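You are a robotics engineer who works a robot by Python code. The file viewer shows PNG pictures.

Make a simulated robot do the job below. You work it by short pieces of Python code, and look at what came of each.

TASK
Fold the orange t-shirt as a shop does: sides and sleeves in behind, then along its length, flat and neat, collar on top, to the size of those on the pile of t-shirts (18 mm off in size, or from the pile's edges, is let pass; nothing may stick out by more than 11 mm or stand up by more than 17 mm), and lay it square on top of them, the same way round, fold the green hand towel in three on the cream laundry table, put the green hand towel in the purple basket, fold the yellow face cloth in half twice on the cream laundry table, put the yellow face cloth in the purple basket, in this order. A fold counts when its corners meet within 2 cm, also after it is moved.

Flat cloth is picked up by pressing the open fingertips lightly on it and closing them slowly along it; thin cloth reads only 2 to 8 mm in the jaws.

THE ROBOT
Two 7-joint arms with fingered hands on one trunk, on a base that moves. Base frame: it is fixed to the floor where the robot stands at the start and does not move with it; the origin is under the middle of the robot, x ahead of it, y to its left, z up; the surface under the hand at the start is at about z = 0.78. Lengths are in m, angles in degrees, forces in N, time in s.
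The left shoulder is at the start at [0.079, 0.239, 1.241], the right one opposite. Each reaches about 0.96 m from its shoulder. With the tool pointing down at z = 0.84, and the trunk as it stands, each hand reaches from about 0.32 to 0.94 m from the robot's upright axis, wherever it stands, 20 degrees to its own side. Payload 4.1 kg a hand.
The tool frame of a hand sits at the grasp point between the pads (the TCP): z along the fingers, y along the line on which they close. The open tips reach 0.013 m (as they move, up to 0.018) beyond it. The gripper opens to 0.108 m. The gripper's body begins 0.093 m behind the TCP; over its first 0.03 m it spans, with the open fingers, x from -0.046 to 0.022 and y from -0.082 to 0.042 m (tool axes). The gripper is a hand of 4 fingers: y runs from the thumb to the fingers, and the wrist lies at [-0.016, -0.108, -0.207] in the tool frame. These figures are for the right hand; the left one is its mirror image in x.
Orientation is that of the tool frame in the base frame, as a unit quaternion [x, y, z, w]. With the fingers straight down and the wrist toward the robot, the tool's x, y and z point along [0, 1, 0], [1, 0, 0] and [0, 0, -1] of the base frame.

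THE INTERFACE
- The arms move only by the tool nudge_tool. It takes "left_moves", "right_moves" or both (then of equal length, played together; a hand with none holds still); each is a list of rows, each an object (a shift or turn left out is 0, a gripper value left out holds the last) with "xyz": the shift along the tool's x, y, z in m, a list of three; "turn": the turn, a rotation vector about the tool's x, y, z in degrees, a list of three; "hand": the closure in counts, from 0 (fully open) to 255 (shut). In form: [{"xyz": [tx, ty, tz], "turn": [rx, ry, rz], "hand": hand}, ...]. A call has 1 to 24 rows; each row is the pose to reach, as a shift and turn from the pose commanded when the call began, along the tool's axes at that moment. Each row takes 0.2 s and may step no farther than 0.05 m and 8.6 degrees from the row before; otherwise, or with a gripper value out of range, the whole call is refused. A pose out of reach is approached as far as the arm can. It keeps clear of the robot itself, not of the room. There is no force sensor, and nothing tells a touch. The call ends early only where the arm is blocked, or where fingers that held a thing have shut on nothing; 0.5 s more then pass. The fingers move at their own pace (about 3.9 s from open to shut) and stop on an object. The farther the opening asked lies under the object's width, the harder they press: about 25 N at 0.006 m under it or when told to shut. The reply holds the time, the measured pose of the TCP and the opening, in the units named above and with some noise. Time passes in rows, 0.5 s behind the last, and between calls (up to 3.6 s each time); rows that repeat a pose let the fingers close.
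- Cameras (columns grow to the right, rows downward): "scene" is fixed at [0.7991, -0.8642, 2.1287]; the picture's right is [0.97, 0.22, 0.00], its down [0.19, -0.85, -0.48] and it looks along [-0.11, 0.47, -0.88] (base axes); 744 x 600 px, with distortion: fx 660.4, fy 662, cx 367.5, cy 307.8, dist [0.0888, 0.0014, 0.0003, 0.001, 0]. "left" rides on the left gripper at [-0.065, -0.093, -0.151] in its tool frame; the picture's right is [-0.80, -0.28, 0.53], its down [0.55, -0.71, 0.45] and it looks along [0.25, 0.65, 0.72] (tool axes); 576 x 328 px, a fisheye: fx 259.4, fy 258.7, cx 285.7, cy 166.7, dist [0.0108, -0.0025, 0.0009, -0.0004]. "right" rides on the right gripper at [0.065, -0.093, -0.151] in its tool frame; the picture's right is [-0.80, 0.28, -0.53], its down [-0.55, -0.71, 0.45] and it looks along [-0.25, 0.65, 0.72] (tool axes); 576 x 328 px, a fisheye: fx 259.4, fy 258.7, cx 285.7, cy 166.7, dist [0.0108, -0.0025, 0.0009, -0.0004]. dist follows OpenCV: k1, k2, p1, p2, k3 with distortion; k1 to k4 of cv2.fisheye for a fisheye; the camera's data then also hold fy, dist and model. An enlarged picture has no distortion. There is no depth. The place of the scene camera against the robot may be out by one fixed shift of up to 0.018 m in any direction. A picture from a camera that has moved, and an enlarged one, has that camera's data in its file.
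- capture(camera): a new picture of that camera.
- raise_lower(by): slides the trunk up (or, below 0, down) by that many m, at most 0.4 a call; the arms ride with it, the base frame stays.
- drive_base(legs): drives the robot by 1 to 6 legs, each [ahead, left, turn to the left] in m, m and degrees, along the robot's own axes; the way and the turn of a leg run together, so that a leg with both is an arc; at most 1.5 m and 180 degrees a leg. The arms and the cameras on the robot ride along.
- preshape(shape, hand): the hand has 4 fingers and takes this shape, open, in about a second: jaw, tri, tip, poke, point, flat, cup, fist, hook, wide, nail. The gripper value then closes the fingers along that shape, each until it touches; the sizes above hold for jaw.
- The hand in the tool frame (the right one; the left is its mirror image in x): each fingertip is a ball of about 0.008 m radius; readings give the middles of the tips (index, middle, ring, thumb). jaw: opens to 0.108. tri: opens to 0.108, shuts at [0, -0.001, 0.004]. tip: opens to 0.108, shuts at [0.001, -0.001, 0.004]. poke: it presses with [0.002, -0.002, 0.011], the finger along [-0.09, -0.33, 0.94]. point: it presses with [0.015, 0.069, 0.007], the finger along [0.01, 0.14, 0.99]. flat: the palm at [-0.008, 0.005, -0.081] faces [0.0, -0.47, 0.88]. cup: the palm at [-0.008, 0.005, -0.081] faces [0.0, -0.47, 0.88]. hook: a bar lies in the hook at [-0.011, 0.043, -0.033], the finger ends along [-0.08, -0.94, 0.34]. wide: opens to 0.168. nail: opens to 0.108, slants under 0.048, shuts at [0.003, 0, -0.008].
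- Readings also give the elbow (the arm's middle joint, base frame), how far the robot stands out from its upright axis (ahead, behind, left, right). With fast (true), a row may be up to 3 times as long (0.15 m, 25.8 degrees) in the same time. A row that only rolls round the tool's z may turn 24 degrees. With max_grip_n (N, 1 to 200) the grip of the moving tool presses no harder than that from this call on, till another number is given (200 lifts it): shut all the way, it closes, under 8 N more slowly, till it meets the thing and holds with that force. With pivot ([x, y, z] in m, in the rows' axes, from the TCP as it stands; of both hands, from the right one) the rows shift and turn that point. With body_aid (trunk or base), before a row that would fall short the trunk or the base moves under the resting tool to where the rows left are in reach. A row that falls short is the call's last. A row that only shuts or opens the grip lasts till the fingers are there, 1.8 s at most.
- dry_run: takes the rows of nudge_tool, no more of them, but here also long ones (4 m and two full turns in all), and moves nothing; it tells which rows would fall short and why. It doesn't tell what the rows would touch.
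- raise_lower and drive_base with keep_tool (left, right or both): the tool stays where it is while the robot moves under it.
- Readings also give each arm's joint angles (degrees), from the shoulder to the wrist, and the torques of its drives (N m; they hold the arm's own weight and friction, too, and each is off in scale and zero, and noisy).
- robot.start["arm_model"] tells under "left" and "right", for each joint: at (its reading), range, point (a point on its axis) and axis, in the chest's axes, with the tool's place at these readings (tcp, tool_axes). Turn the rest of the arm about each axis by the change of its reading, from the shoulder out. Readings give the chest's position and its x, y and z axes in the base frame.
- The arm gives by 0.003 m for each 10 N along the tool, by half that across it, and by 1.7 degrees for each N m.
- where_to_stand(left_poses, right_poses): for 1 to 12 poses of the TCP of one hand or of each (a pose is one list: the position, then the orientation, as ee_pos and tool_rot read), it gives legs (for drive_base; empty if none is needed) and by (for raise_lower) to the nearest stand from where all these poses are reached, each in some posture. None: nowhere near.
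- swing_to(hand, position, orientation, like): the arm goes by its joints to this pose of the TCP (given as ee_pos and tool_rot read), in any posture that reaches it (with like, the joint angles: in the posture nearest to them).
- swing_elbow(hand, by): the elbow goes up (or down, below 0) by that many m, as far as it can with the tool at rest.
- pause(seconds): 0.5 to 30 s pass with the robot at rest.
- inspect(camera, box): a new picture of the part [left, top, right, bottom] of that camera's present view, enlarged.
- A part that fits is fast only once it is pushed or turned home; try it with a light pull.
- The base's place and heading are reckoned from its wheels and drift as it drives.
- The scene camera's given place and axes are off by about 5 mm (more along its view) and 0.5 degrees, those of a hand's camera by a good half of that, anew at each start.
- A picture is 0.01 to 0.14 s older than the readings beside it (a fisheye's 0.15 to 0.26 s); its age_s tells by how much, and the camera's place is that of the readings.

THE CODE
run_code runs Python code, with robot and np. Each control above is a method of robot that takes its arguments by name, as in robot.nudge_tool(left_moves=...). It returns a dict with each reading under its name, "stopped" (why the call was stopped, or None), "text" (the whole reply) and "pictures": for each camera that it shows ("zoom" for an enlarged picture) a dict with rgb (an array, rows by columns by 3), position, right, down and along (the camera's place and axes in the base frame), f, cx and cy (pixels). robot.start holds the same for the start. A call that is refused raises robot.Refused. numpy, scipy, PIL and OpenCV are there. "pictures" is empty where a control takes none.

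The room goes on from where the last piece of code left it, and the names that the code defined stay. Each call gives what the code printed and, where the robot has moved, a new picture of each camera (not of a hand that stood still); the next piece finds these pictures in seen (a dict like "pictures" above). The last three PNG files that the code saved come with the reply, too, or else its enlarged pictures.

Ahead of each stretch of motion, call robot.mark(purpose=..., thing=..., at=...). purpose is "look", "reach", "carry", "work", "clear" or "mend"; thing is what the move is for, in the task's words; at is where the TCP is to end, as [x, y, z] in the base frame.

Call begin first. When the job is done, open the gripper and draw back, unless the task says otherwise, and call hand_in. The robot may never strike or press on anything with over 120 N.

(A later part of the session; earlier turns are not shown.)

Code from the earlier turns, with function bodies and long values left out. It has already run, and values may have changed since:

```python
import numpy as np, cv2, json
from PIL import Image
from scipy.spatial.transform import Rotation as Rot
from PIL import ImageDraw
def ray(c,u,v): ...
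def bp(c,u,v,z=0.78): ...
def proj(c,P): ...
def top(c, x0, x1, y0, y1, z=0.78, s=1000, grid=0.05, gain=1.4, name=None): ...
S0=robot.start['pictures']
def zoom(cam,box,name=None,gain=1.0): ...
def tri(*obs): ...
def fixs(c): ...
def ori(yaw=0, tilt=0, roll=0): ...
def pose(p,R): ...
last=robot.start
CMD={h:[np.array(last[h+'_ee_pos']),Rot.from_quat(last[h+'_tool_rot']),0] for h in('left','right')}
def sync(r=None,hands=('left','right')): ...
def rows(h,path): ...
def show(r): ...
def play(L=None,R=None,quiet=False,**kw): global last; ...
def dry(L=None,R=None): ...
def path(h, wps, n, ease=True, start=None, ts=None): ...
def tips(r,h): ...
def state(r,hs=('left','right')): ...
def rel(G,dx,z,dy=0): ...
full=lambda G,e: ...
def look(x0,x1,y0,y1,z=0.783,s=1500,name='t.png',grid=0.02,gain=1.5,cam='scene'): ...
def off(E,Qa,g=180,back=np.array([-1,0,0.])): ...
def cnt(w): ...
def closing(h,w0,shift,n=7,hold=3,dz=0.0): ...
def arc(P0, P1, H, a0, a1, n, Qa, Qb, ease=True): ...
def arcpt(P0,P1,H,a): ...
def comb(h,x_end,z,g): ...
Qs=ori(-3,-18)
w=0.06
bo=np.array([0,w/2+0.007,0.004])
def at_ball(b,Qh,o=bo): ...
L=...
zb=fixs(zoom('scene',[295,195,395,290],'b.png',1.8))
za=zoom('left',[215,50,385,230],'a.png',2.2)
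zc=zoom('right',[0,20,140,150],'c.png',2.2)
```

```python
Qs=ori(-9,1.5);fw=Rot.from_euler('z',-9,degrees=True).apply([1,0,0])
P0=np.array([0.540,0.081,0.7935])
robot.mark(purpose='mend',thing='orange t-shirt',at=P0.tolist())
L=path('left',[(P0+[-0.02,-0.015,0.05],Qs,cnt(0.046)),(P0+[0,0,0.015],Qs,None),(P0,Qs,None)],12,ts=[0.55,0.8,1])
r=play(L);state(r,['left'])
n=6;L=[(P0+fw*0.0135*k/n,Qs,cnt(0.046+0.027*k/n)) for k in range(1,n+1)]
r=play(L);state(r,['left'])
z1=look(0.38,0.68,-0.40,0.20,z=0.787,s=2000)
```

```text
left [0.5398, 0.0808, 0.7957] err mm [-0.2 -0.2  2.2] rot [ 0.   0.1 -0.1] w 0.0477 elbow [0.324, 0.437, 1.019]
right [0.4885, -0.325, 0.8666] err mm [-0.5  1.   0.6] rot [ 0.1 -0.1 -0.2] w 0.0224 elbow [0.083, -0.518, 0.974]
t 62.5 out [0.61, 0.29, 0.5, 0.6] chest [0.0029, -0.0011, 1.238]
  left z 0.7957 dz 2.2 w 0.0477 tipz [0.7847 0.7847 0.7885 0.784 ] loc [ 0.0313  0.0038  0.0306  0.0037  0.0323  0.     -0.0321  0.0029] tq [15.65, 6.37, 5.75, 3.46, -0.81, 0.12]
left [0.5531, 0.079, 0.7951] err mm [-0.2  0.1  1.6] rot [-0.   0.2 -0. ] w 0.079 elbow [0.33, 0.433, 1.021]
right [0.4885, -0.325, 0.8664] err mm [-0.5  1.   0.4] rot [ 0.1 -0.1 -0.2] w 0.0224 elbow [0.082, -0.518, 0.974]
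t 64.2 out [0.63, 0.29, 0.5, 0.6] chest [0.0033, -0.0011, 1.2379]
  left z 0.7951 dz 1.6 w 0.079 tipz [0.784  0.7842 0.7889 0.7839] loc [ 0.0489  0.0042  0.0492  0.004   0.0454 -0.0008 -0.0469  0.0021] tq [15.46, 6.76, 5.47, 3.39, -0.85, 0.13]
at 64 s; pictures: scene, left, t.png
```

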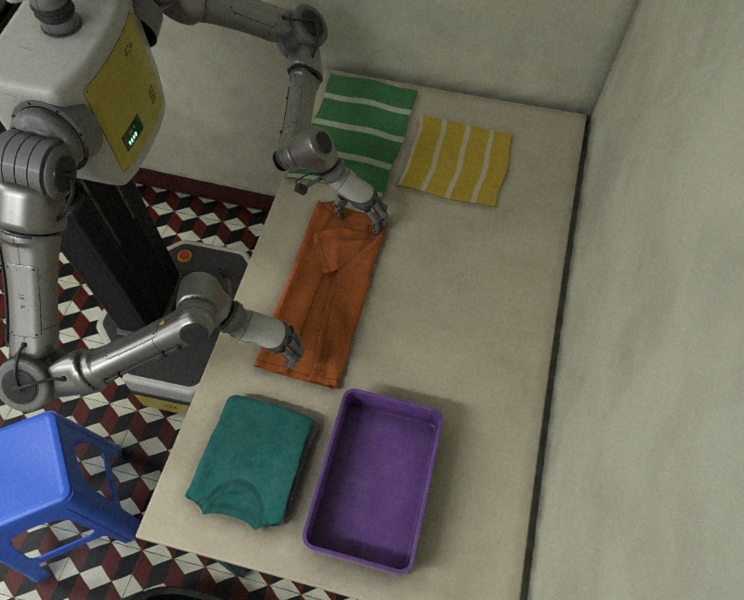

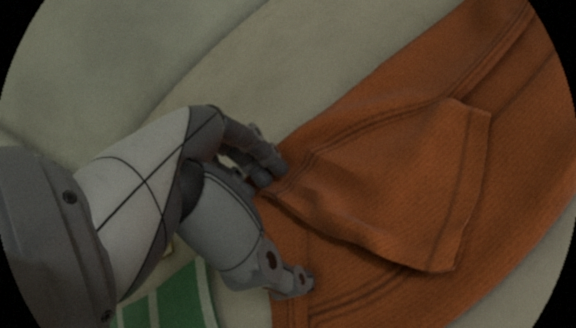

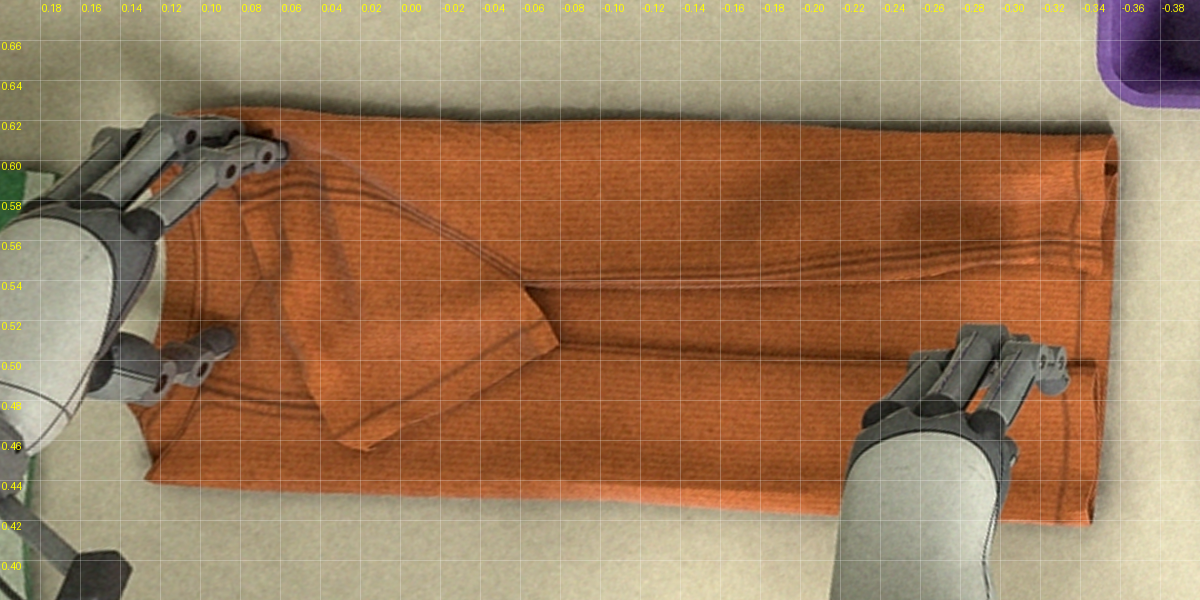

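```python
from scipy.optimize import least_squares
AM=robot.start['arm_model']
def fk(h,q):
    m=AM[h];T=np.eye(3);t=np.zeros(3);pts=[]
    for i in range(7):
        p=np.array(m['point'][i]);a=np.array(m['axis'][i]);pts.append(T@p+t)
        Rm=Rot.from_rotvec(a*np.radians(q[i]-m['at'][i])).as_matrix()
        t=T@(p-Rm@p)+t;T=T@Rm
    return T@np.array(m['tcp'])+t,T@np.array(m['tool_axes']).T,pts
def stand(x=0,y=0,hd=0,dz=0):
    Rb=Rot.from_euler('z',hd,degrees=True);return Rb.apply([0.004,0,0])+[x,y,1.238+dz],(Rb*Rot.from_euler('y',0.35,degrees=True)).as_matrix()
def ik(h,p,Qh,q0,st=None,w=0.002):
    c,Rc=st or stand();pt=Rc.T@(np.array(p)-c);Rt=Rc.T@Qh.as_matrix();rg=np.array(AM[h]['range'])
    q0=np.clip(q0,rg[:,0]+2.1,rg[:,1]-2.1)
    def f(q):
        a,B,_=fk(h,q);return np.r_[(a-pt)*100,Rot.from_matrix(B@Rt.T).as_rotvec()*20,w*(q-q0)]
    s=least_squares(f,q0,bounds=(rg[:,0]+2,rg[:,1]-2),max_nfev=60)
    e=np.linalg.norm(s.fun[:6]);return s.x,e,Rc@fk(h,s.x)[2][3]+c
for h in('left','right'):
    q=np.array(last[h+'_joint angles']);a,B,_=fk(h,q);c,Rc=stand();print(h,q,Rc@a+c,last[h+'_ee_pos'])
def chain(h,poses,q0,st=None):
    q=np.array(q0,float)
    for p,Qh in poses:
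        q,e,el=ik(h,p,Qh,q,st);print('  ',h,np.round(p,3),np.round(q),'err %.2f'%e,'elbow',np.round(el,2))
    return q
hemL=[([0.452,-0.325,0.794],ori(-92,0)),([0.46,-0.12,0.95],ori(-92,17)),([0.468,0.10,0.81],ori(-92,35))]
hemR=[([0.582,-0.332,0.794],ori(88,0)),([0.59,-0.12,0.95],ori(88,-17)),([0.597,0.093,0.81],ori(88,-35))]
chain('left',hemL,last['left_joint angles'])
chain('right',hemR,last['right_joint angles'])
chain('right',hemR,[25,53,-16,110,30,-70,-20])
print(last['text'])
```

```text
left [ 41.2  40.1 -77.  115.8   9.6 -75.   82. ] [0.5493 0.0789 0.7962] [0.5531, 0.079, 0.7951]
right [  -3.1   46.7   -0.5  128.3 -151.3   73.  -149.4] [ 0.4845 -0.3249  0.8671] [0.4885, -0.325, 0.8664]
   left [ 0.452 -0.325  0.794] [ 62.  -5. -80.  75.  58. -48.   0.] err 0.00 elbow [0.39 0.11 1.05]
   left [ 0.46 -0.12  0.95] [ 55.  34. -66. 122.  65. -46.   0.] err 0.00 elbow [0.4  0.37 1.07]
   left [0.468 0.1   0.81 ] [ 15.  42. -30. 107. 108. -59. -70.] err 0.00 elbow [0.2  0.47 0.96]
   right [ 0.582 -0.332  0.794] [  91.   49. -143.   73. -162.  -43. -126.] err 0.00 elbow [ 0.43 -0.41  1.29]
   right [ 0.59 -0.12  0.95] [ 122.   30. -145.   96. -162.  -24.  -96.] err 2.60 elbow [ 0.42 -0.24  1.46]
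   right [0.597 0.093 0.81 ] [ 114.   -6. -145.   72. -162.  -21.  -74.] err 6.60 elbow [ 0.41 -0.04  1.33]
   right [ 0.582 -0.332  0.794] [ 24.  40. -13.  89.  79. -90. -67.] err 0.00 elbow [ 0.25 -0.47  0.98]
   right [ 0.59 -0.12  0.95] [  45.   26.  -28.  107.   65. -107.  -27.] err 0.00 elbow [ 0.37 -0.36  1.02]
   right [0.597 0.093 0.81 ] [ 59.  -2. -56.  64.  49. -92. -22.] err 0.00 elbow [ 0.4  -0.14  1.04]
clock: 64.2
left_ee_pos: [0.5531, 0.079, 0.7951]
left_tool_rot: [0.76, 0.649, 0.007, 0.009]
left_grip_width: 0.079
left_shape: jaw
left_fingertips: [[-0.0095, 0.0489, 0.0042], [0.0103, 0.0492, 0.004], [0.0282, 0.0454, -0.0008], [0.0054, -0.0469, 0.0021]]
left_joint angles: [41.2, 40.1, -77.0, 115.8, 9.6, -75.0, 82.0]
left_joint torques: [15.46, 6.76, 5.47, 3.39, -0.85, 0.13, -0.07]
left_elbow: [0.33, 0.433, 1.021]
right_ee_pos: [0.4885, -0.325, 0.8664]
right_tool_rot: [0.725, 0.685, 0.049, 0.051]
right_grip_width: 0.0224
right_shape: jaw
right_fingertips: [[0.0092, 0.0191, 0.0038], [-0.0103, 0.0198, 0.0036], [-0.0284, 0.0191, 0.0001], [-0.0005, -0.0207, 0.0029]]
right_joint angles: [-3.1, 46.7, -0.5, 128.3, -151.3, 73.0, -149.4]
right_joint torques: [9.24, 12.75, 9.03, 4.98, 0.57, -1.2, 0.07]
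right_elbow: [0.082, -0.518, 0.974]
left joints allow a turn about the tool's z of: [360.0, -90.0]
trunk travel left (down, up): [-0.745, 0.195]
robot x, y, heading: [-0.0008, -0.0013, -0.2]
stands out: [0.63, 0.29, 0.5, 0.6]
chest position: [0.0033, -0.0011, 1.2379]
chest axes: [[1.0, 0.0, -0.0026], [0.0, 1.0, 0.0009], [0.0026, -0.0009, 1.0]]
at 64 s; pictures: none, as the robot has not moved
```

```python
qa,e,el=ik('right',[0.52,-0.33,0.96],ori(0,20),last['right_joint angles']);print(qa,e)
qb,e,el=ik('right',[0.575,-0.332,0.93],ori(88,0),[24,40,-13,89,79,-90,-67]);print(qb,e)
c,Rc=stand()
for a0 in (np.array(last['right_joint angles']),qa):
  for f in np.linspace(0,1,9):
    a,B,P=fk('right',a0*(1-f)+qb*f);print(round(f,2),Rc@a+c,Rc@(a+B@[0.065,-0.093,-0.151])+c)
def carry(st,qL,qR):
    chain('left',[([0.46,-0.10,0.80],ori(-92,-10)),([0.45,-0.35,1.05],ori(-92,20)),([0.43,-0.69,1.05],ori(-92,35)),([0.435,-0.45,0.84],ori(-92,35))],qL,st)
    chain('right',[([0.585,-0.105,0.80],ori(88,10)),([0.57,-0.35,1.05],ori(88,-20)),([0.55,-0.695,1.05],ori(88,-35)),([0.555,-0.455,0.84],ori(88,-35))],qR,st)
for s in [(0,-0.08,-25,0),(0.05,-0.10,-20,0),(0.0,0,-35,0)]:
    print(s);carry(stand(*s),[55,34,-66,122,65,-46,0],[45,26,-28,107,65,-107,-27])
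```

```text
[   0.1447   50.2152    6.2693  132.1164 -147.2284   69.5015 -150.3313] 0.00014833199932589902
[ 28.5024  46.6609  -7.3657 101.6305  88.2078 -98.2204 -52.7023] 0.0002748604301069864
0.0 [ 0.4845 -0.3249  0.8671] [ 0.3748 -0.2538  1.0035]
0.12 [ 0.5003 -0.195   0.9718] [ 0.3787 -0.2411  1.1088]
0.25 [ 0.5145 -0.1655  1.1359] [ 0.4    -0.2982  1.2063]
0.38 [ 0.5595 -0.2496  1.2701] [ 0.445  -0.3979  1.2459]
0.5 [ 0.6358 -0.3867  1.297 ] [ 0.4987 -0.485   1.2121]
0.62 [ 0.7084 -0.4854  1.2066] [ 0.5359 -0.5173  1.1365]
0.75 [ 0.7306 -0.4895  1.062 ] [ 0.5421 -0.4946  1.0722]
0.88 [ 0.6796 -0.4151  0.9524] [ 0.5248 -0.451   1.0545]
1.0 [ 0.575 -0.332  0.93 ] [ 0.5068 -0.4227  1.081 ]
0.0 [ 0.52 -0.33  0.96] [ 0.381  -0.265   1.0701]
0.12 [ 0.5135 -0.2035  1.0559] [ 0.3691 -0.2533  1.167 ]
0.25 [ 0.5062 -0.1795  1.2084] [ 0.3807 -0.3119  1.2574]
0.38 [ 0.5404 -0.2671  1.3307] [ 0.4254 -0.4115  1.2907]
0.5 [ 0.6186 -0.403   1.3464] [ 0.4856 -0.4966  1.2503]
0.62 [ 0.7    -0.4969  1.2445] [ 0.5304 -0.5258  1.1665]
0.75 [ 0.7298 -0.4956  1.0874] [ 0.541  -0.5     1.0925]
0.88 [ 0.681  -0.4176  0.9645] [ 0.5249 -0.4538  1.0643]
1.0 [ 0.575 -0.332  0.93 ] [ 0.5068 -0.4227  1.081 ]
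(0, -0.08, -25, 0)
   left [ 0.46 -0.1   0.8 ] [ 33.  61. -69. 132.  45. -55.  12.] err 0.00 elbow [0.46 0.31 1.08]
   left [ 0.45 -0.35  1.05] [ 53.  41. -54. 131.  48. -55.  28.] err 0.00 elbow [0.53 0.14 1.09]
   left [ 0.43 -0.69  1.05] [ 68.  -2. -58.  71.  39. -29.  20.] err 0.00 elbow [ 0.43 -0.15  1.1 ]
   left [ 0.435 -0.45   0.84 ] [ 33.  22. -64. 100.  25. -21.  14.] err 0.00 elbow [0.42 0.09 0.94]
   right [ 0.585 -0.105  0.8  ] [ 48.  -7. -38.  63.  68. -77. -62.] err 0.00 elbow [ 0.27 -0.35  0.99]
   right [ 0.57 -0.35  1.05] [  67.   16.  -33.   88.   74. -113.  -42.] err 0.00 elbow [ 0.3  -0.49  1.12]
   right [ 0.55  -0.695  1.05 ] [  70.   37.  -38.   64.   68. -109.  -81.] err 0.00 elbow [ 0.24 -0.61  1.19]
   right [ 0.555 -0.455  0.84 ] [ 53.  19. -48.  80.  54. -99. -57.] err 0.00 elbow [ 0.24 -0.52  1.04]
(0.05, -0.1, -20, 0)
   left [ 0.46 -0.1   0.8 ] [ 32.  57. -71. 137.  40. -60.  13.] err 0.00 elbow [0.47 0.31 1.06]
   left [ 0.45 -0.35  1.05] [ 53.  34. -57. 136.  44. -61.  31.] err 0.00 elbow [0.55 0.12 1.07]
   left [ 0.43 -0.69  1.05] [ 66.  -8. -60.  76.  32. -34.  24.] err 0.00 elbow [ 0.46 -0.15  1.08]
   left [ 0.435 -0.45   0.84 ] [ 32.  19. -69. 103.  19. -23.  18.] err 0.00 elbow [0.43 0.09 0.93]
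   right [ 0.585 -0.105  0.8  ] [ 38.  -0. -41.  84.  63. -78. -50.] err 0.00 elbow [ 0.29 -0.39  0.94]
   right [ 0.57 -0.35  1.05] [  60.   25.  -32.  106.   80. -113.  -29.] err 0.00 elbow [ 0.35 -0.55  1.1 ]
   right [ 0.55  -0.695  1.05 ] [  58.   51.  -32.   89.   75. -113.  -69.] err 0.00 elbow [ 0.25 -0.67  1.16]
   right [ 0.555 -0.455  0.84 ] [  45.   29.  -48.   99.   55. -102.  -47.] err 0.00 elbow [ 0.27 -0.57  1.02]
(0.0, 0, -35, 0)
   left [ 0.46 -0.1   0.8 ] [ 29.  60. -65. 132.  40. -58.  21.] err 0.00 elbow [0.51 0.31 1.07]
   left [ 0.45 -0.35  1.05] [ 52.  41. -52. 128.  43. -58.  33.] err 0.00 elbow [0.56 0.13 1.09]
   left [ 0.43 -0.69  1.05] [ 72.  -1. -56.  59.  40. -25.  21.] err 0.00 elbow [ 0.43 -0.14  1.12]
   left [ 0.435 -0.45   0.84 ] [ 32.  20. -57.  95.  20. -22.  17.] err 0.00 elbow [0.43 0.09 0.93]
   right [ 0.585 -0.105  0.8  ] [ 58. -14. -36.  45.  73. -80. -76.] err 0.00 elbow [ 0.26 -0.28  1.04]
   right [ 0.57 -0.35  1.05] [  74.    9.  -34.   70.   72. -111.  -59.] err 0.00 elbow [ 0.27 -0.42  1.16]
   right [ 0.55  -0.695  1.05 ] [  91.   21.  -71.   21.   90.  -89. -106.] err 1.80 elbow [ 0.26 -0.46  1.27]
   right [ 0.555 -0.455  0.84 ] [ 73.  18. -76.  61.  79. -78. -66.] err 0.00 elbow [ 0.24 -0.46  1.14]
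at 64 s; pictures: none, as the robot has not moved
```

```python
robot.mark(purpose='reach',thing='orange t-shirt',at=[0.582,-0.332,0.80])
p=CMD['left'][0]
L=path('left',[(p+[0,0,0.035],ori(-11,1.5),None),(np.array([0.47,0.02,0.885]),ori(-45,0),cnt(0.04))],10,ts=[0.3,1])
r=play(L)
z1=look(0.38,0.68,-0.40,0.20,z=0.787,s=2000)
try:
    r=robot.swing_to(hand='right',position=[0.578,-0.325,0.90],orientation=list(map(float,ori(88,0).as_quat())),like=[26,44,-9,98,85,-95,-57]);last=r;sync(r,['right']);print(r['text'])
except robot.Refused as e: print('refused',e)
```

```text
left [0.4692, 0.0207, 0.8856] err mm [-0.8  0.7  0.6] rot [ 0.  -0.1 -0.1] w 0.0419 elbow [0.368, 0.448, 1.091]
right [0.4885, -0.325, 0.8665] err mm [-0.5  1.   0.5] rot [ 0.1 -0.1 -0.2] w 0.0224 elbow [0.082, -0.518, 0.974]
t 66.8 out [0.54, 0.29, 0.52, 0.6] chest [0.0035, -0.0011, 1.2382]
clock: 71.7
left_ee_pos: [0.4696, 0.0203, 0.8856]
left_tool_rot: [0.924, 0.382, 0.0, 0.0]
left_grip_width: 0.0394
left_shape: jaw
left_fingertips: [[-0.0075, 0.0274, 0.005], [0.0093, 0.028, 0.0043], [0.0283, 0.0284, 0.0002], [0.0018, -0.0275, 0.003]]
left_joint angles: [52.3, 45.8, -81.2, 134.0, 24.3, -66.9, 60.6]
left_joint torques: [17.99, 7.03, 7.37, 3.91, -1.33, 0.48, 0.0]
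left_elbow: [0.368, 0.448, 1.091]
right_ee_pos: [0.5781, -0.3248, 0.9004]
right_tool_rot: [0.017, 1.0, -0.001, 0.0]
right_grip_width: 0.0211
right_shape: jaw
right_fingertips: [[0.0088, 0.0177, 0.004], [-0.0103, 0.0198, 0.0036], [-0.0284, 0.0191, 0.0001], [-0.0005, -0.0193, 0.0039]]
right_joint angles: [26.9, 45.7, -9.6, 101.2, 86.2, -95.4, -54.4]
right_joint torques: [22.34, 13.39, 10.02, 4.42, 0.26, 0.27, 0.02]
right_elbow: [0.261, -0.494, 1.018]
trunk travel left (down, up): [-0.745, 0.195]
robot x, y, heading: [-0.0008, -0.0013, -0.2]
stands out: [0.64, 0.29, 0.52, 0.58]
chest position: [0.0046, -0.001, 1.2381]
chest axes: [[1.0, 0.0, -0.0037], [0.0, 1.0, 0.0008], [0.0037, -0.0008, 1.0]]
at 72 s; pictures: scene, right, left, t.png
```

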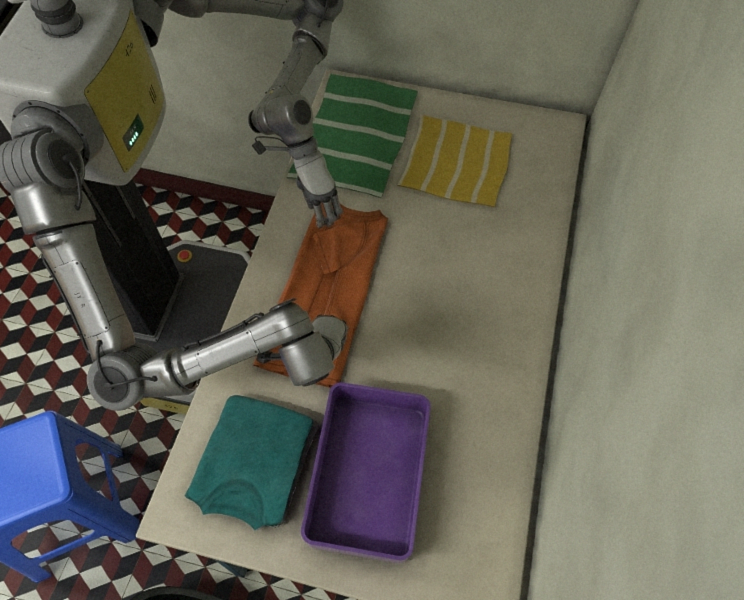

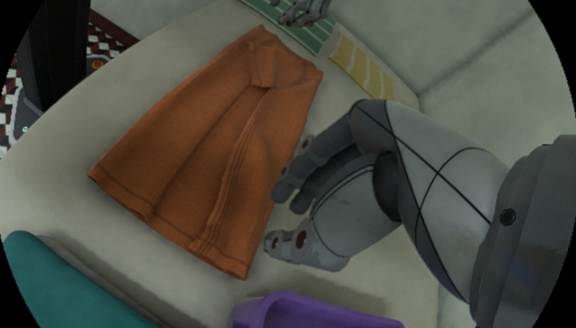

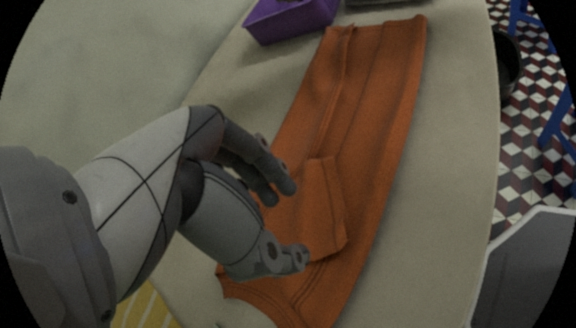

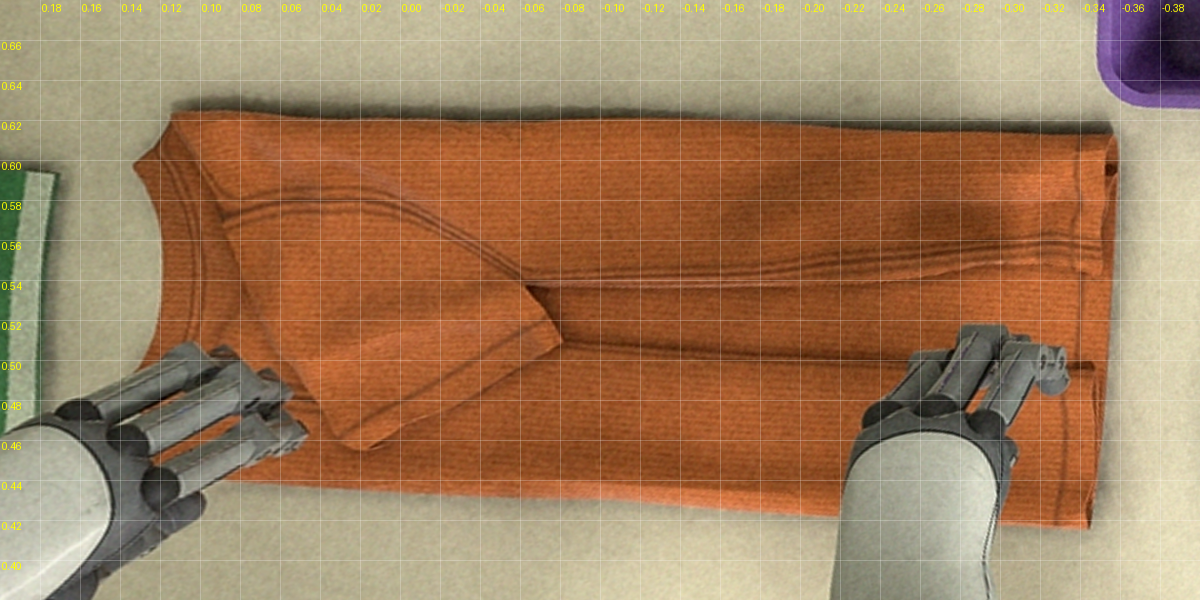

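```python
zb=fixs(zoom('scene',[175,345,455,580]))
top(zb,0.34,0.88,-0.72,-0.32,z=0.855,s=1500,grid=0.02,name='a.png')
I0=top(fixs(S0['scene']),0.34,0.88,-0.72,-0.32,z=0.855,s=1500,grid=0.02)
W=Image.new('RGB',(1200,810));W.paste(I0,(0,0));W.paste(Image.open('a.png'),(600,0));W.save('a.png')
zr=zoom('right',[70,110,300,328],'b.png',2.0)
top(zr,0.39,0.67,-0.40,-0.22,z=0.785,s=3000,grid=0.02,gain=2,name='c.png');
```

```text
at 72 s; pictures: a.png, b.png, c.png
```

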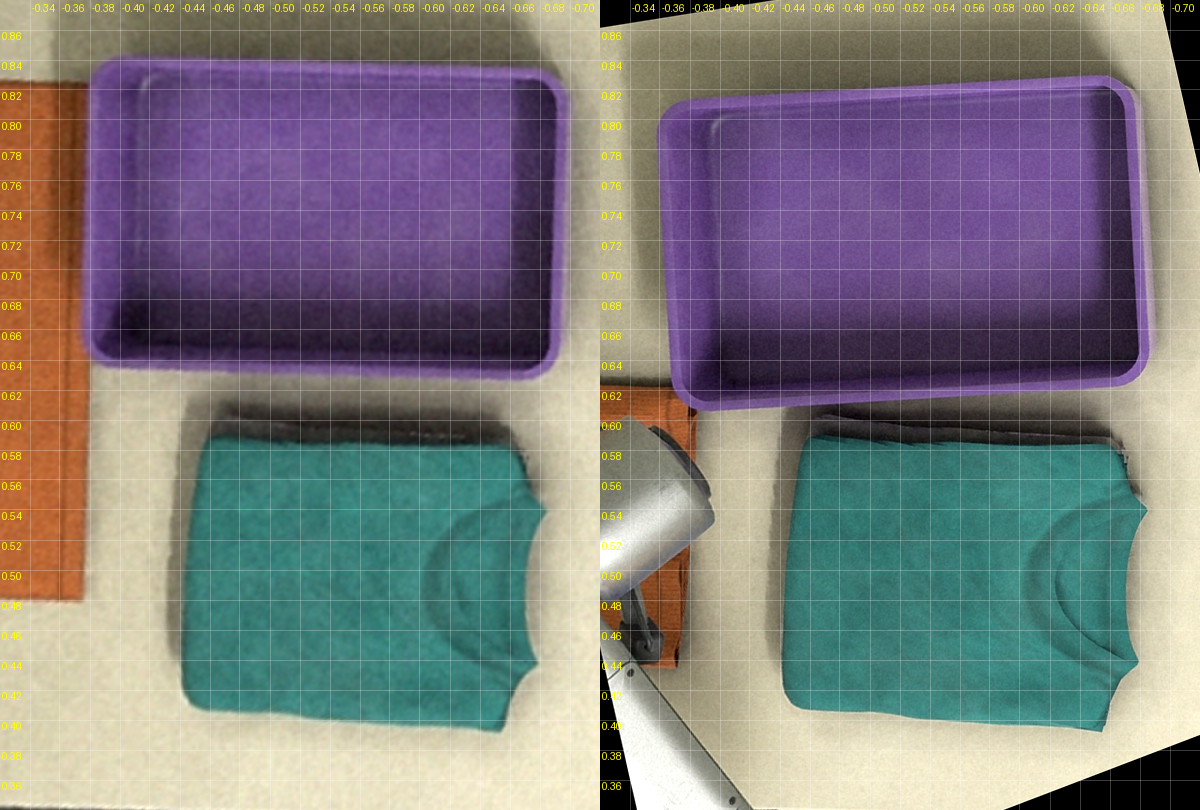

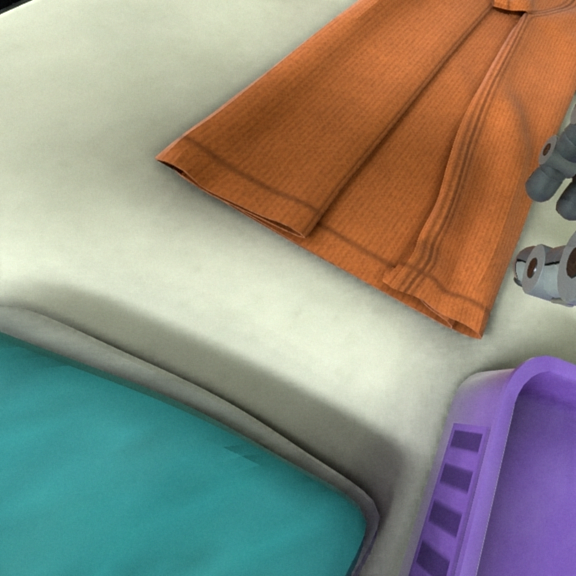

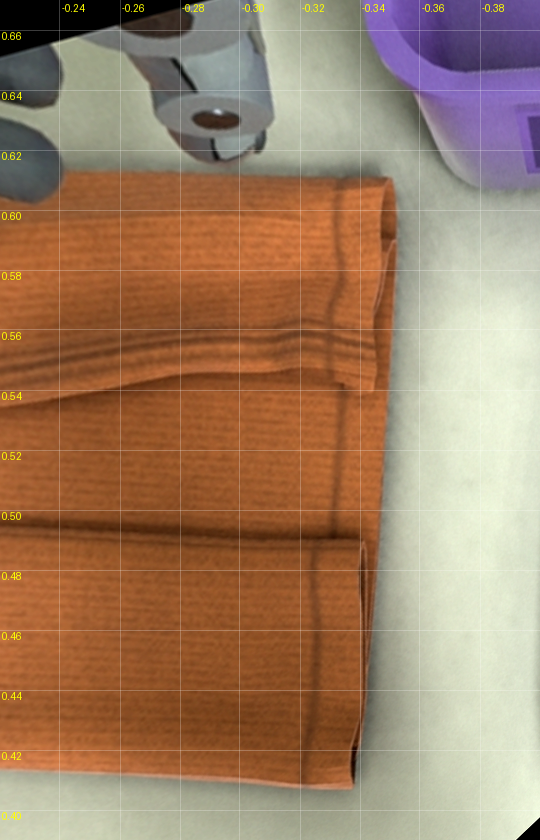

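```python
QL=ori(-93,0);QR=ori(85,0)
GL=np.array([0.445,-0.3185,0.792]);GR=np.array([0.577,-0.326,0.792])
L=path('left',[(np.array([0.45,-0.20,0.88]),ori(-80,0),cnt(0.037)),(GL+[0,0.008,0.04],QL,None),(GL+[0,0,0.014],QL,None),(GL,QL,None)],18,ts=[0.42,0.74,0.88,1])
R=path('right',[(GR+[0,0.004,0.075],QR,cnt(0.037)),(GR+[0,0.002,0.04],QR,None),(GR+[0,0,0.014],QR,None),(GR,QR,None)],18,ts=[0.42,0.74,0.88,1])
HL1=np.array([0.468,0.082,0.815]);HR1=np.array([0.598,0.074,0.815]);QL1=ori(-93,33);QR1=ori(87,-33)
dry(L[::3]+arc(GL,HL1,0.18,0,1,16,QL,QL1),R[::3]+arc(GR,HR1,0.18,0,1,16,QR,QR1))
```

```text
every row is in reach
at 72 s; pictures: scene
```

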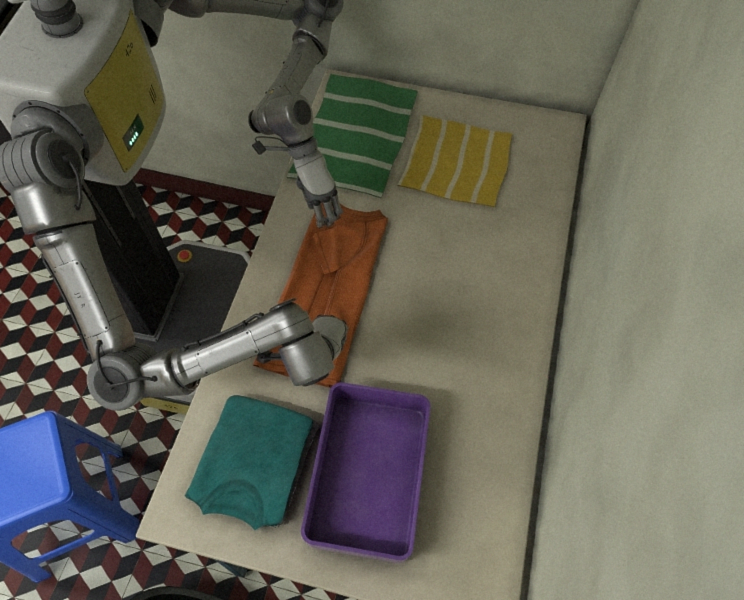

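```python
robot.mark(purpose='reach',thing='orange t-shirt',at=GR.tolist())
r=play(L[:15],R[:15])
def handview(h,x0,x1,y0,y1,z,name,box=(150,110,420,328),s=3000):
    zz=zoom(h,box);I=top(zz,x0,x1,y0,y1,z=z,s=s,grid=0.02,gain=2);d=ImageDraw.Draw(I)
    for t in tips(last,h):
        u,v=(y1-t[1])*s,(x1-t[0])*s;d.ellipse([u-4,v-4,u+4,v+4],outline=(0,255,255))
    I.save(name);return zz
handview('left',0.39,0.56,-0.39,-0.25,0.786,'a.png');handview('right',0.48,0.65,-0.39,-0.25,0.786,'b.png');
```

```text
left [0.4443, -0.3182, 0.8074] err mm [-0.7  0.3  1.3] rot [-0.2 -0.1  0. ] w 0.0381 elbow [0.429, 0.121, 1.11]
right [0.5768, -0.3263, 0.8054] err mm [-0.2 -0.3 -0.7] rot [ 0.2  0.1 -0. ] w 0.0358 elbow [0.24, -0.476, 0.984]
t 75.6 out [0.63, 0.29, 0.32, 0.56] chest [0.0049, -0.0029, 1.2377]
at 76 s; pictures: scene, right, left, a.png, b.png
```

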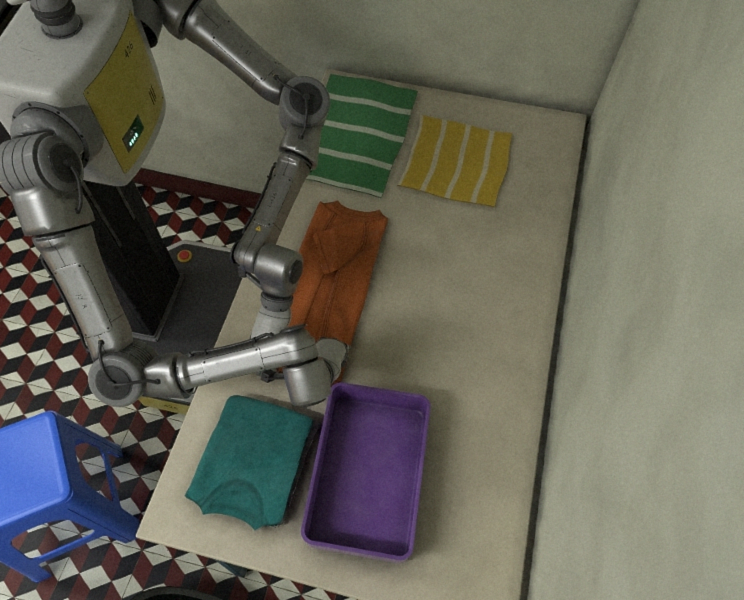

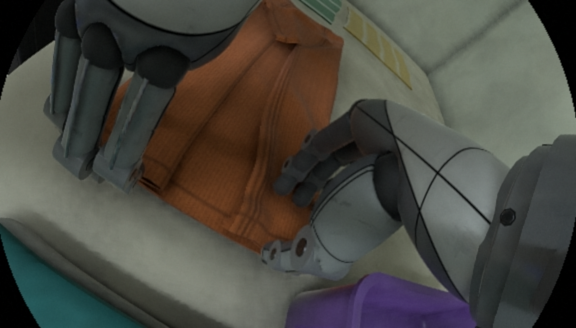

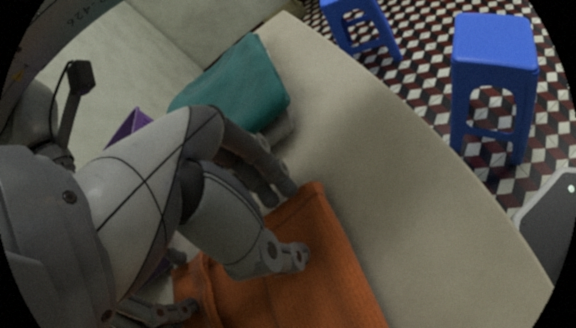

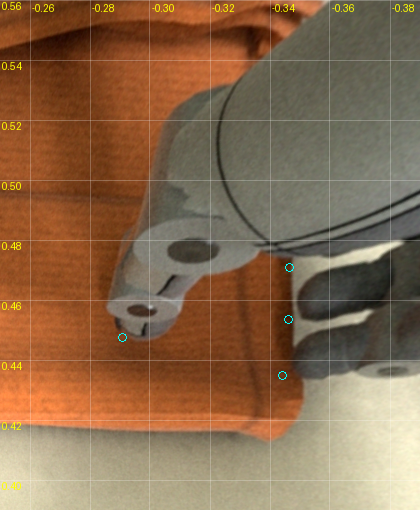

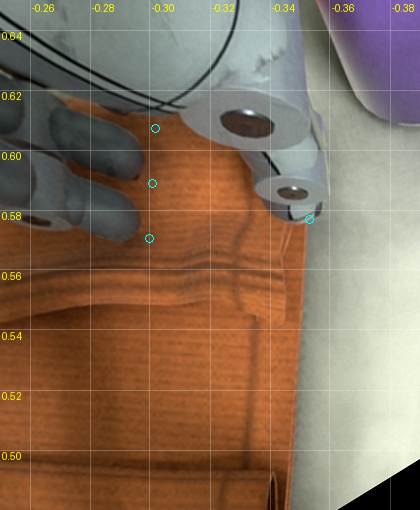

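```python
GL=np.array([0.446,-0.3175,0.7915]);GR=np.array([0.577,-0.3225,0.7925])
r=play(path('left',[(GL,QL,None)],3),path('right',[(GR,QR,None)],3),quiet=True);state(r)
robot.mark(purpose='work',thing='orange t-shirt',at=GR.tolist())
r=play([(GL,QL,255)]*4,[(GR,QR,255)]*4,max_grip_n=14);state(r)
zoom('left',[200,130,380,310],'a.png',2.0);zoom('right',[130,110,350,328],'b.png',2.0);
```

```text
left z 0.7959 dz 4.4 w 0.0384 tipz [0.7825 0.7838 0.7885 0.7847] loc [ 0.0263  0.0055  0.0273  0.0043  0.0269 -0.0003 -0.0268  0.0031] tq [18.47, 2.69, 5.36, -0.03, -0.32, -0.11]
  right z 0.7955 dz 3.0 w 0.0358 tipz [0.7831 0.7839 0.7874 0.7837] loc [ 0.0244  0.0045  0.025   0.0038  0.0269  0.0003 -0.0268  0.0036] tq [16.17, 10.68, 5.97, 3.46, 0.16, -0.41]
left [0.4451, -0.3172, 0.796] err mm [-0.9  0.3  4.5] rot [-0.1 -0.2  0. ] w 0.0 elbow [0.425, 0.118, 1.103]
right [0.5767, -0.3212, 0.796] err mm [-0.3  1.3  3.5] rot [ 0.3 -0.1 -0. ] w 0.0022 elbow [0.24, -0.472, 0.981]
t 80.0 out [0.63, 0.29, 0.32, 0.56] chest [0.0031, -0.0017, 1.2378]
  left z 0.796 dz 4.5 w 0.0 tipz [0.7835 0.7834 0.7883 0.7829] loc [ 0.0015  0.0045  0.0036  0.0046  0.001  -0.0002 -0.0158  0.0051] tq [17.76, 2.23, 5.48, 0.9, -0.3, 0.24]
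  right z 0.796 dz 3.5 w 0.0022 tipz [0.7843 0.7838 0.7868 0.7857] loc [ 0.009   0.0037  0.0095  0.0043  0.0041  0.0013 -0.0102  0.0022] tq [15.75, 12.21, 6.54, 2.99, -0.32, -0.14]
at 80 s; pictures: scene, right, left, a.png, b.png
```

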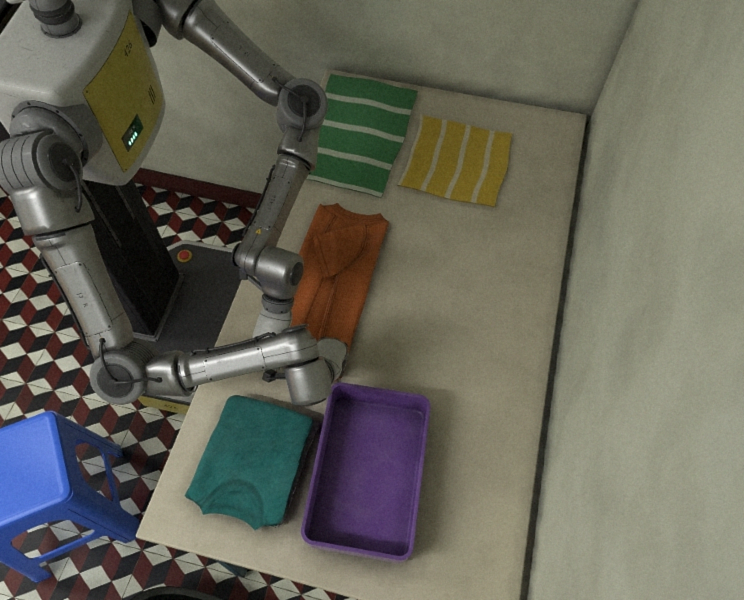

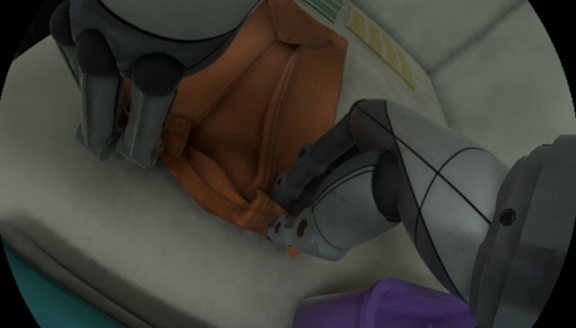

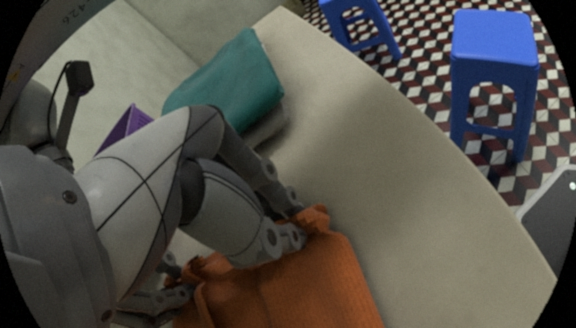

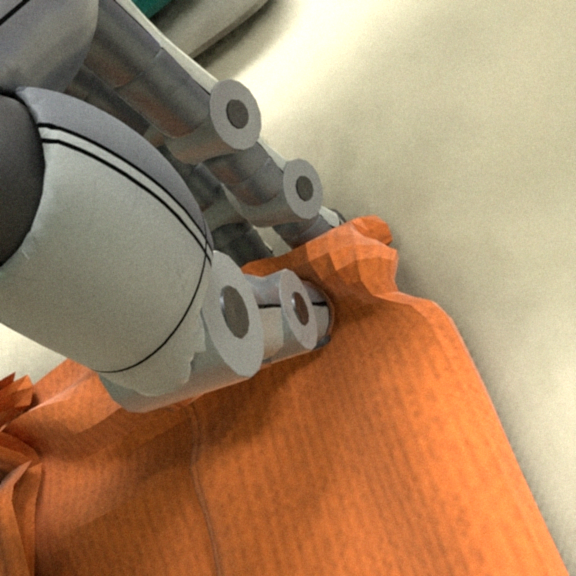

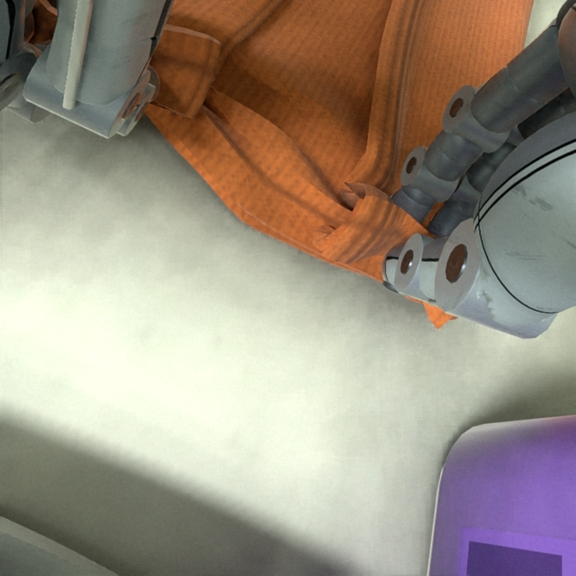

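```python
zb=fixs(zoom('scene',[295,185,405,275],'b.png',1.8))
HL0=GL+[0,0,0.004];HR0=GR+[0,0,0.003]
HL1=np.array([0.468,0.070,0.818]);HR1=np.array([0.598,0.063,0.818])
robot.mark(purpose='work',thing='orange t-shirt',at=HR1.tolist())
r=play(arc(HL0,HL1,0.17,0,0.5,14,QL,QL1),arc(HR0,HR1,0.17,0,0.5,14,QR,QR1));print(r['left_fingertips'],r['right_fingertips'])
zoom('scene',[230,150,450,400],'a.png',1.6);
```

```text
left [0.4567, -0.1227, 0.9774] err mm [-0.3  1.1  0.7] rot [ 0.  0. -0.] w 0.0 elbow [0.439, 0.379, 1.178]
right [0.5879, -0.1295, 0.9769] err mm [0.4 0.3 0.1] rot [ 0.4 -0.  -0.3] w 0.0013 elbow [0.382, -0.408, 1.069]
t 84.2 out [0.65, 0.29, 0.44, 0.49] chest [0.0055, -0.0007, 1.2377]
[[-0.0087, 0.0031, 0.0037], [0.0093, 0.0036, 0.0046], [0.0284, -0.0004, -0.0005], [-0.0001, -0.0149, 0.003]] [[0.0088, 0.009, 0.0037], [-0.0108, 0.0099, 0.0053], [-0.0282, 0.0041, 0.0013], [0.0015, -0.0085, 0.0032]]
at 84 s; pictures: scene, right, left, b.png, a.png
```

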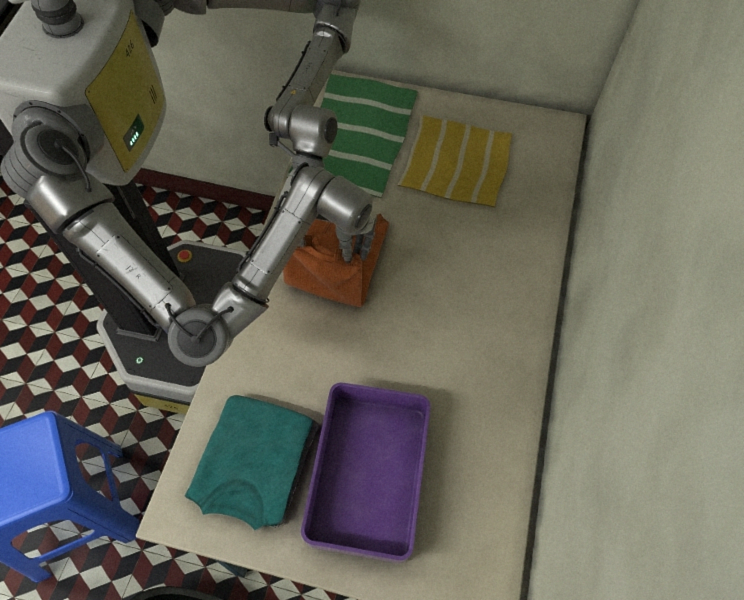

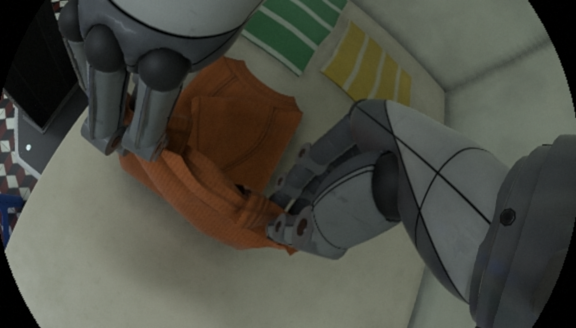

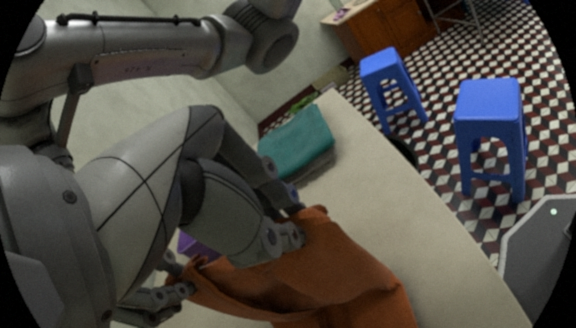

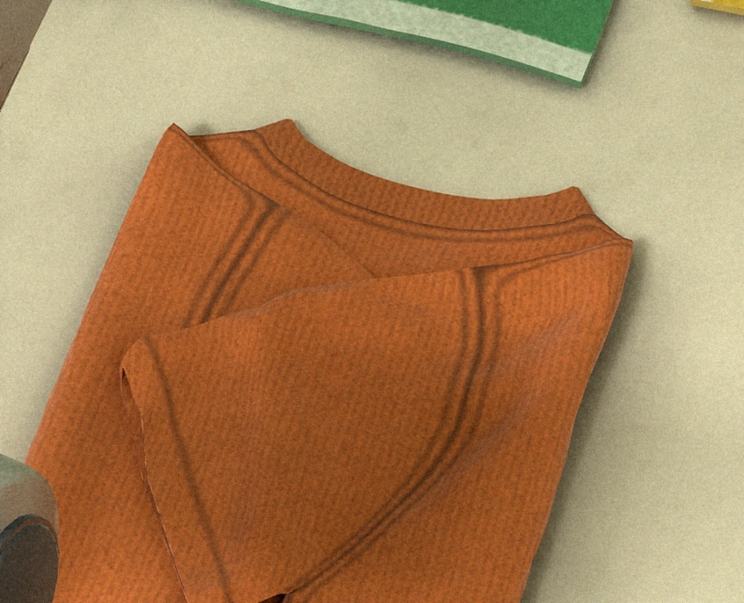

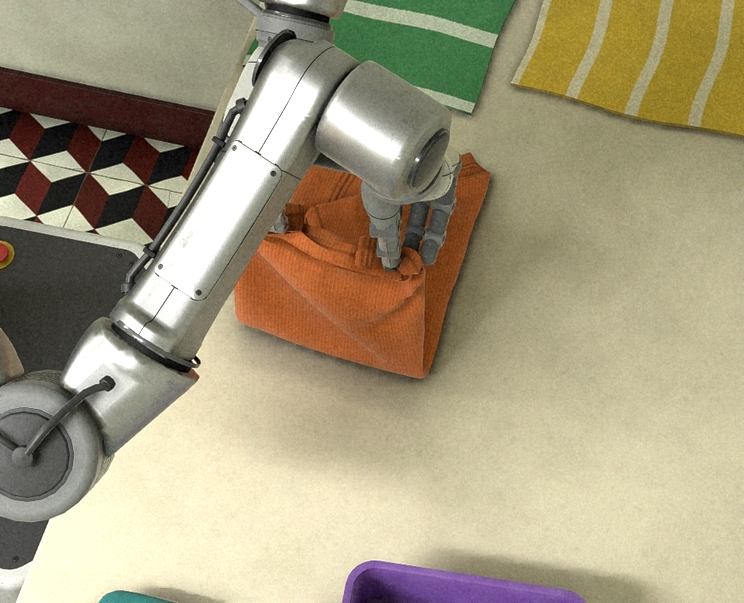

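```python
for n,p,z in [('shN',(174,124),0.79),('shF',(632,241),0.788),('tipN',(290,119),0.783),('tipF',(577,187),0.783),('neck',(425,194),0.783)]: print(n,bp(zb,*p,z))
HL1=np.array([0.471,0.066,0.818]);HR1=np.array([0.601,0.058,0.818])
r=play(arc(HL0,HL1,0.17,0.5,0.96,14,QL,QL1),arc(HR0,HR1,0.17,0.5,0.96,14,QR,QR1))
z1=look(0.38,0.68,-0.20,0.20,z=0.795,s=2500)
handview('right',0.42,0.66,-0.04,0.16,0.795,'b.png',box=(60,60,400,328));
```

```text
shN [0.4489 0.1163 0.79  ]
shF [0.6278 0.1031 0.788 ]
tipN [0.4893 0.1335 0.783 ]
tipF [0.6019 0.1265 0.783 ]
neck [0.5471 0.1107 0.783 ]
left [0.4704, 0.0652, 0.8397] err mm [-0.5  0.7  0.5] rot [-0.   0.2 -0.1] w 0.0 elbow [0.299, 0.516, 1.089]
right [0.601, 0.0563, 0.8396] err mm [ 0.1 -0.2  0.4] rot [ 0.1 -0.1 -0.1] w 0.001 elbow [0.426, -0.217, 1.066]
t 88.4 out [0.66, 0.29, 0.59, 0.31] chest [0.0053, 0.0015, 1.2382]
at 88 s; pictures: scene, right, left, t.png, b.png
```

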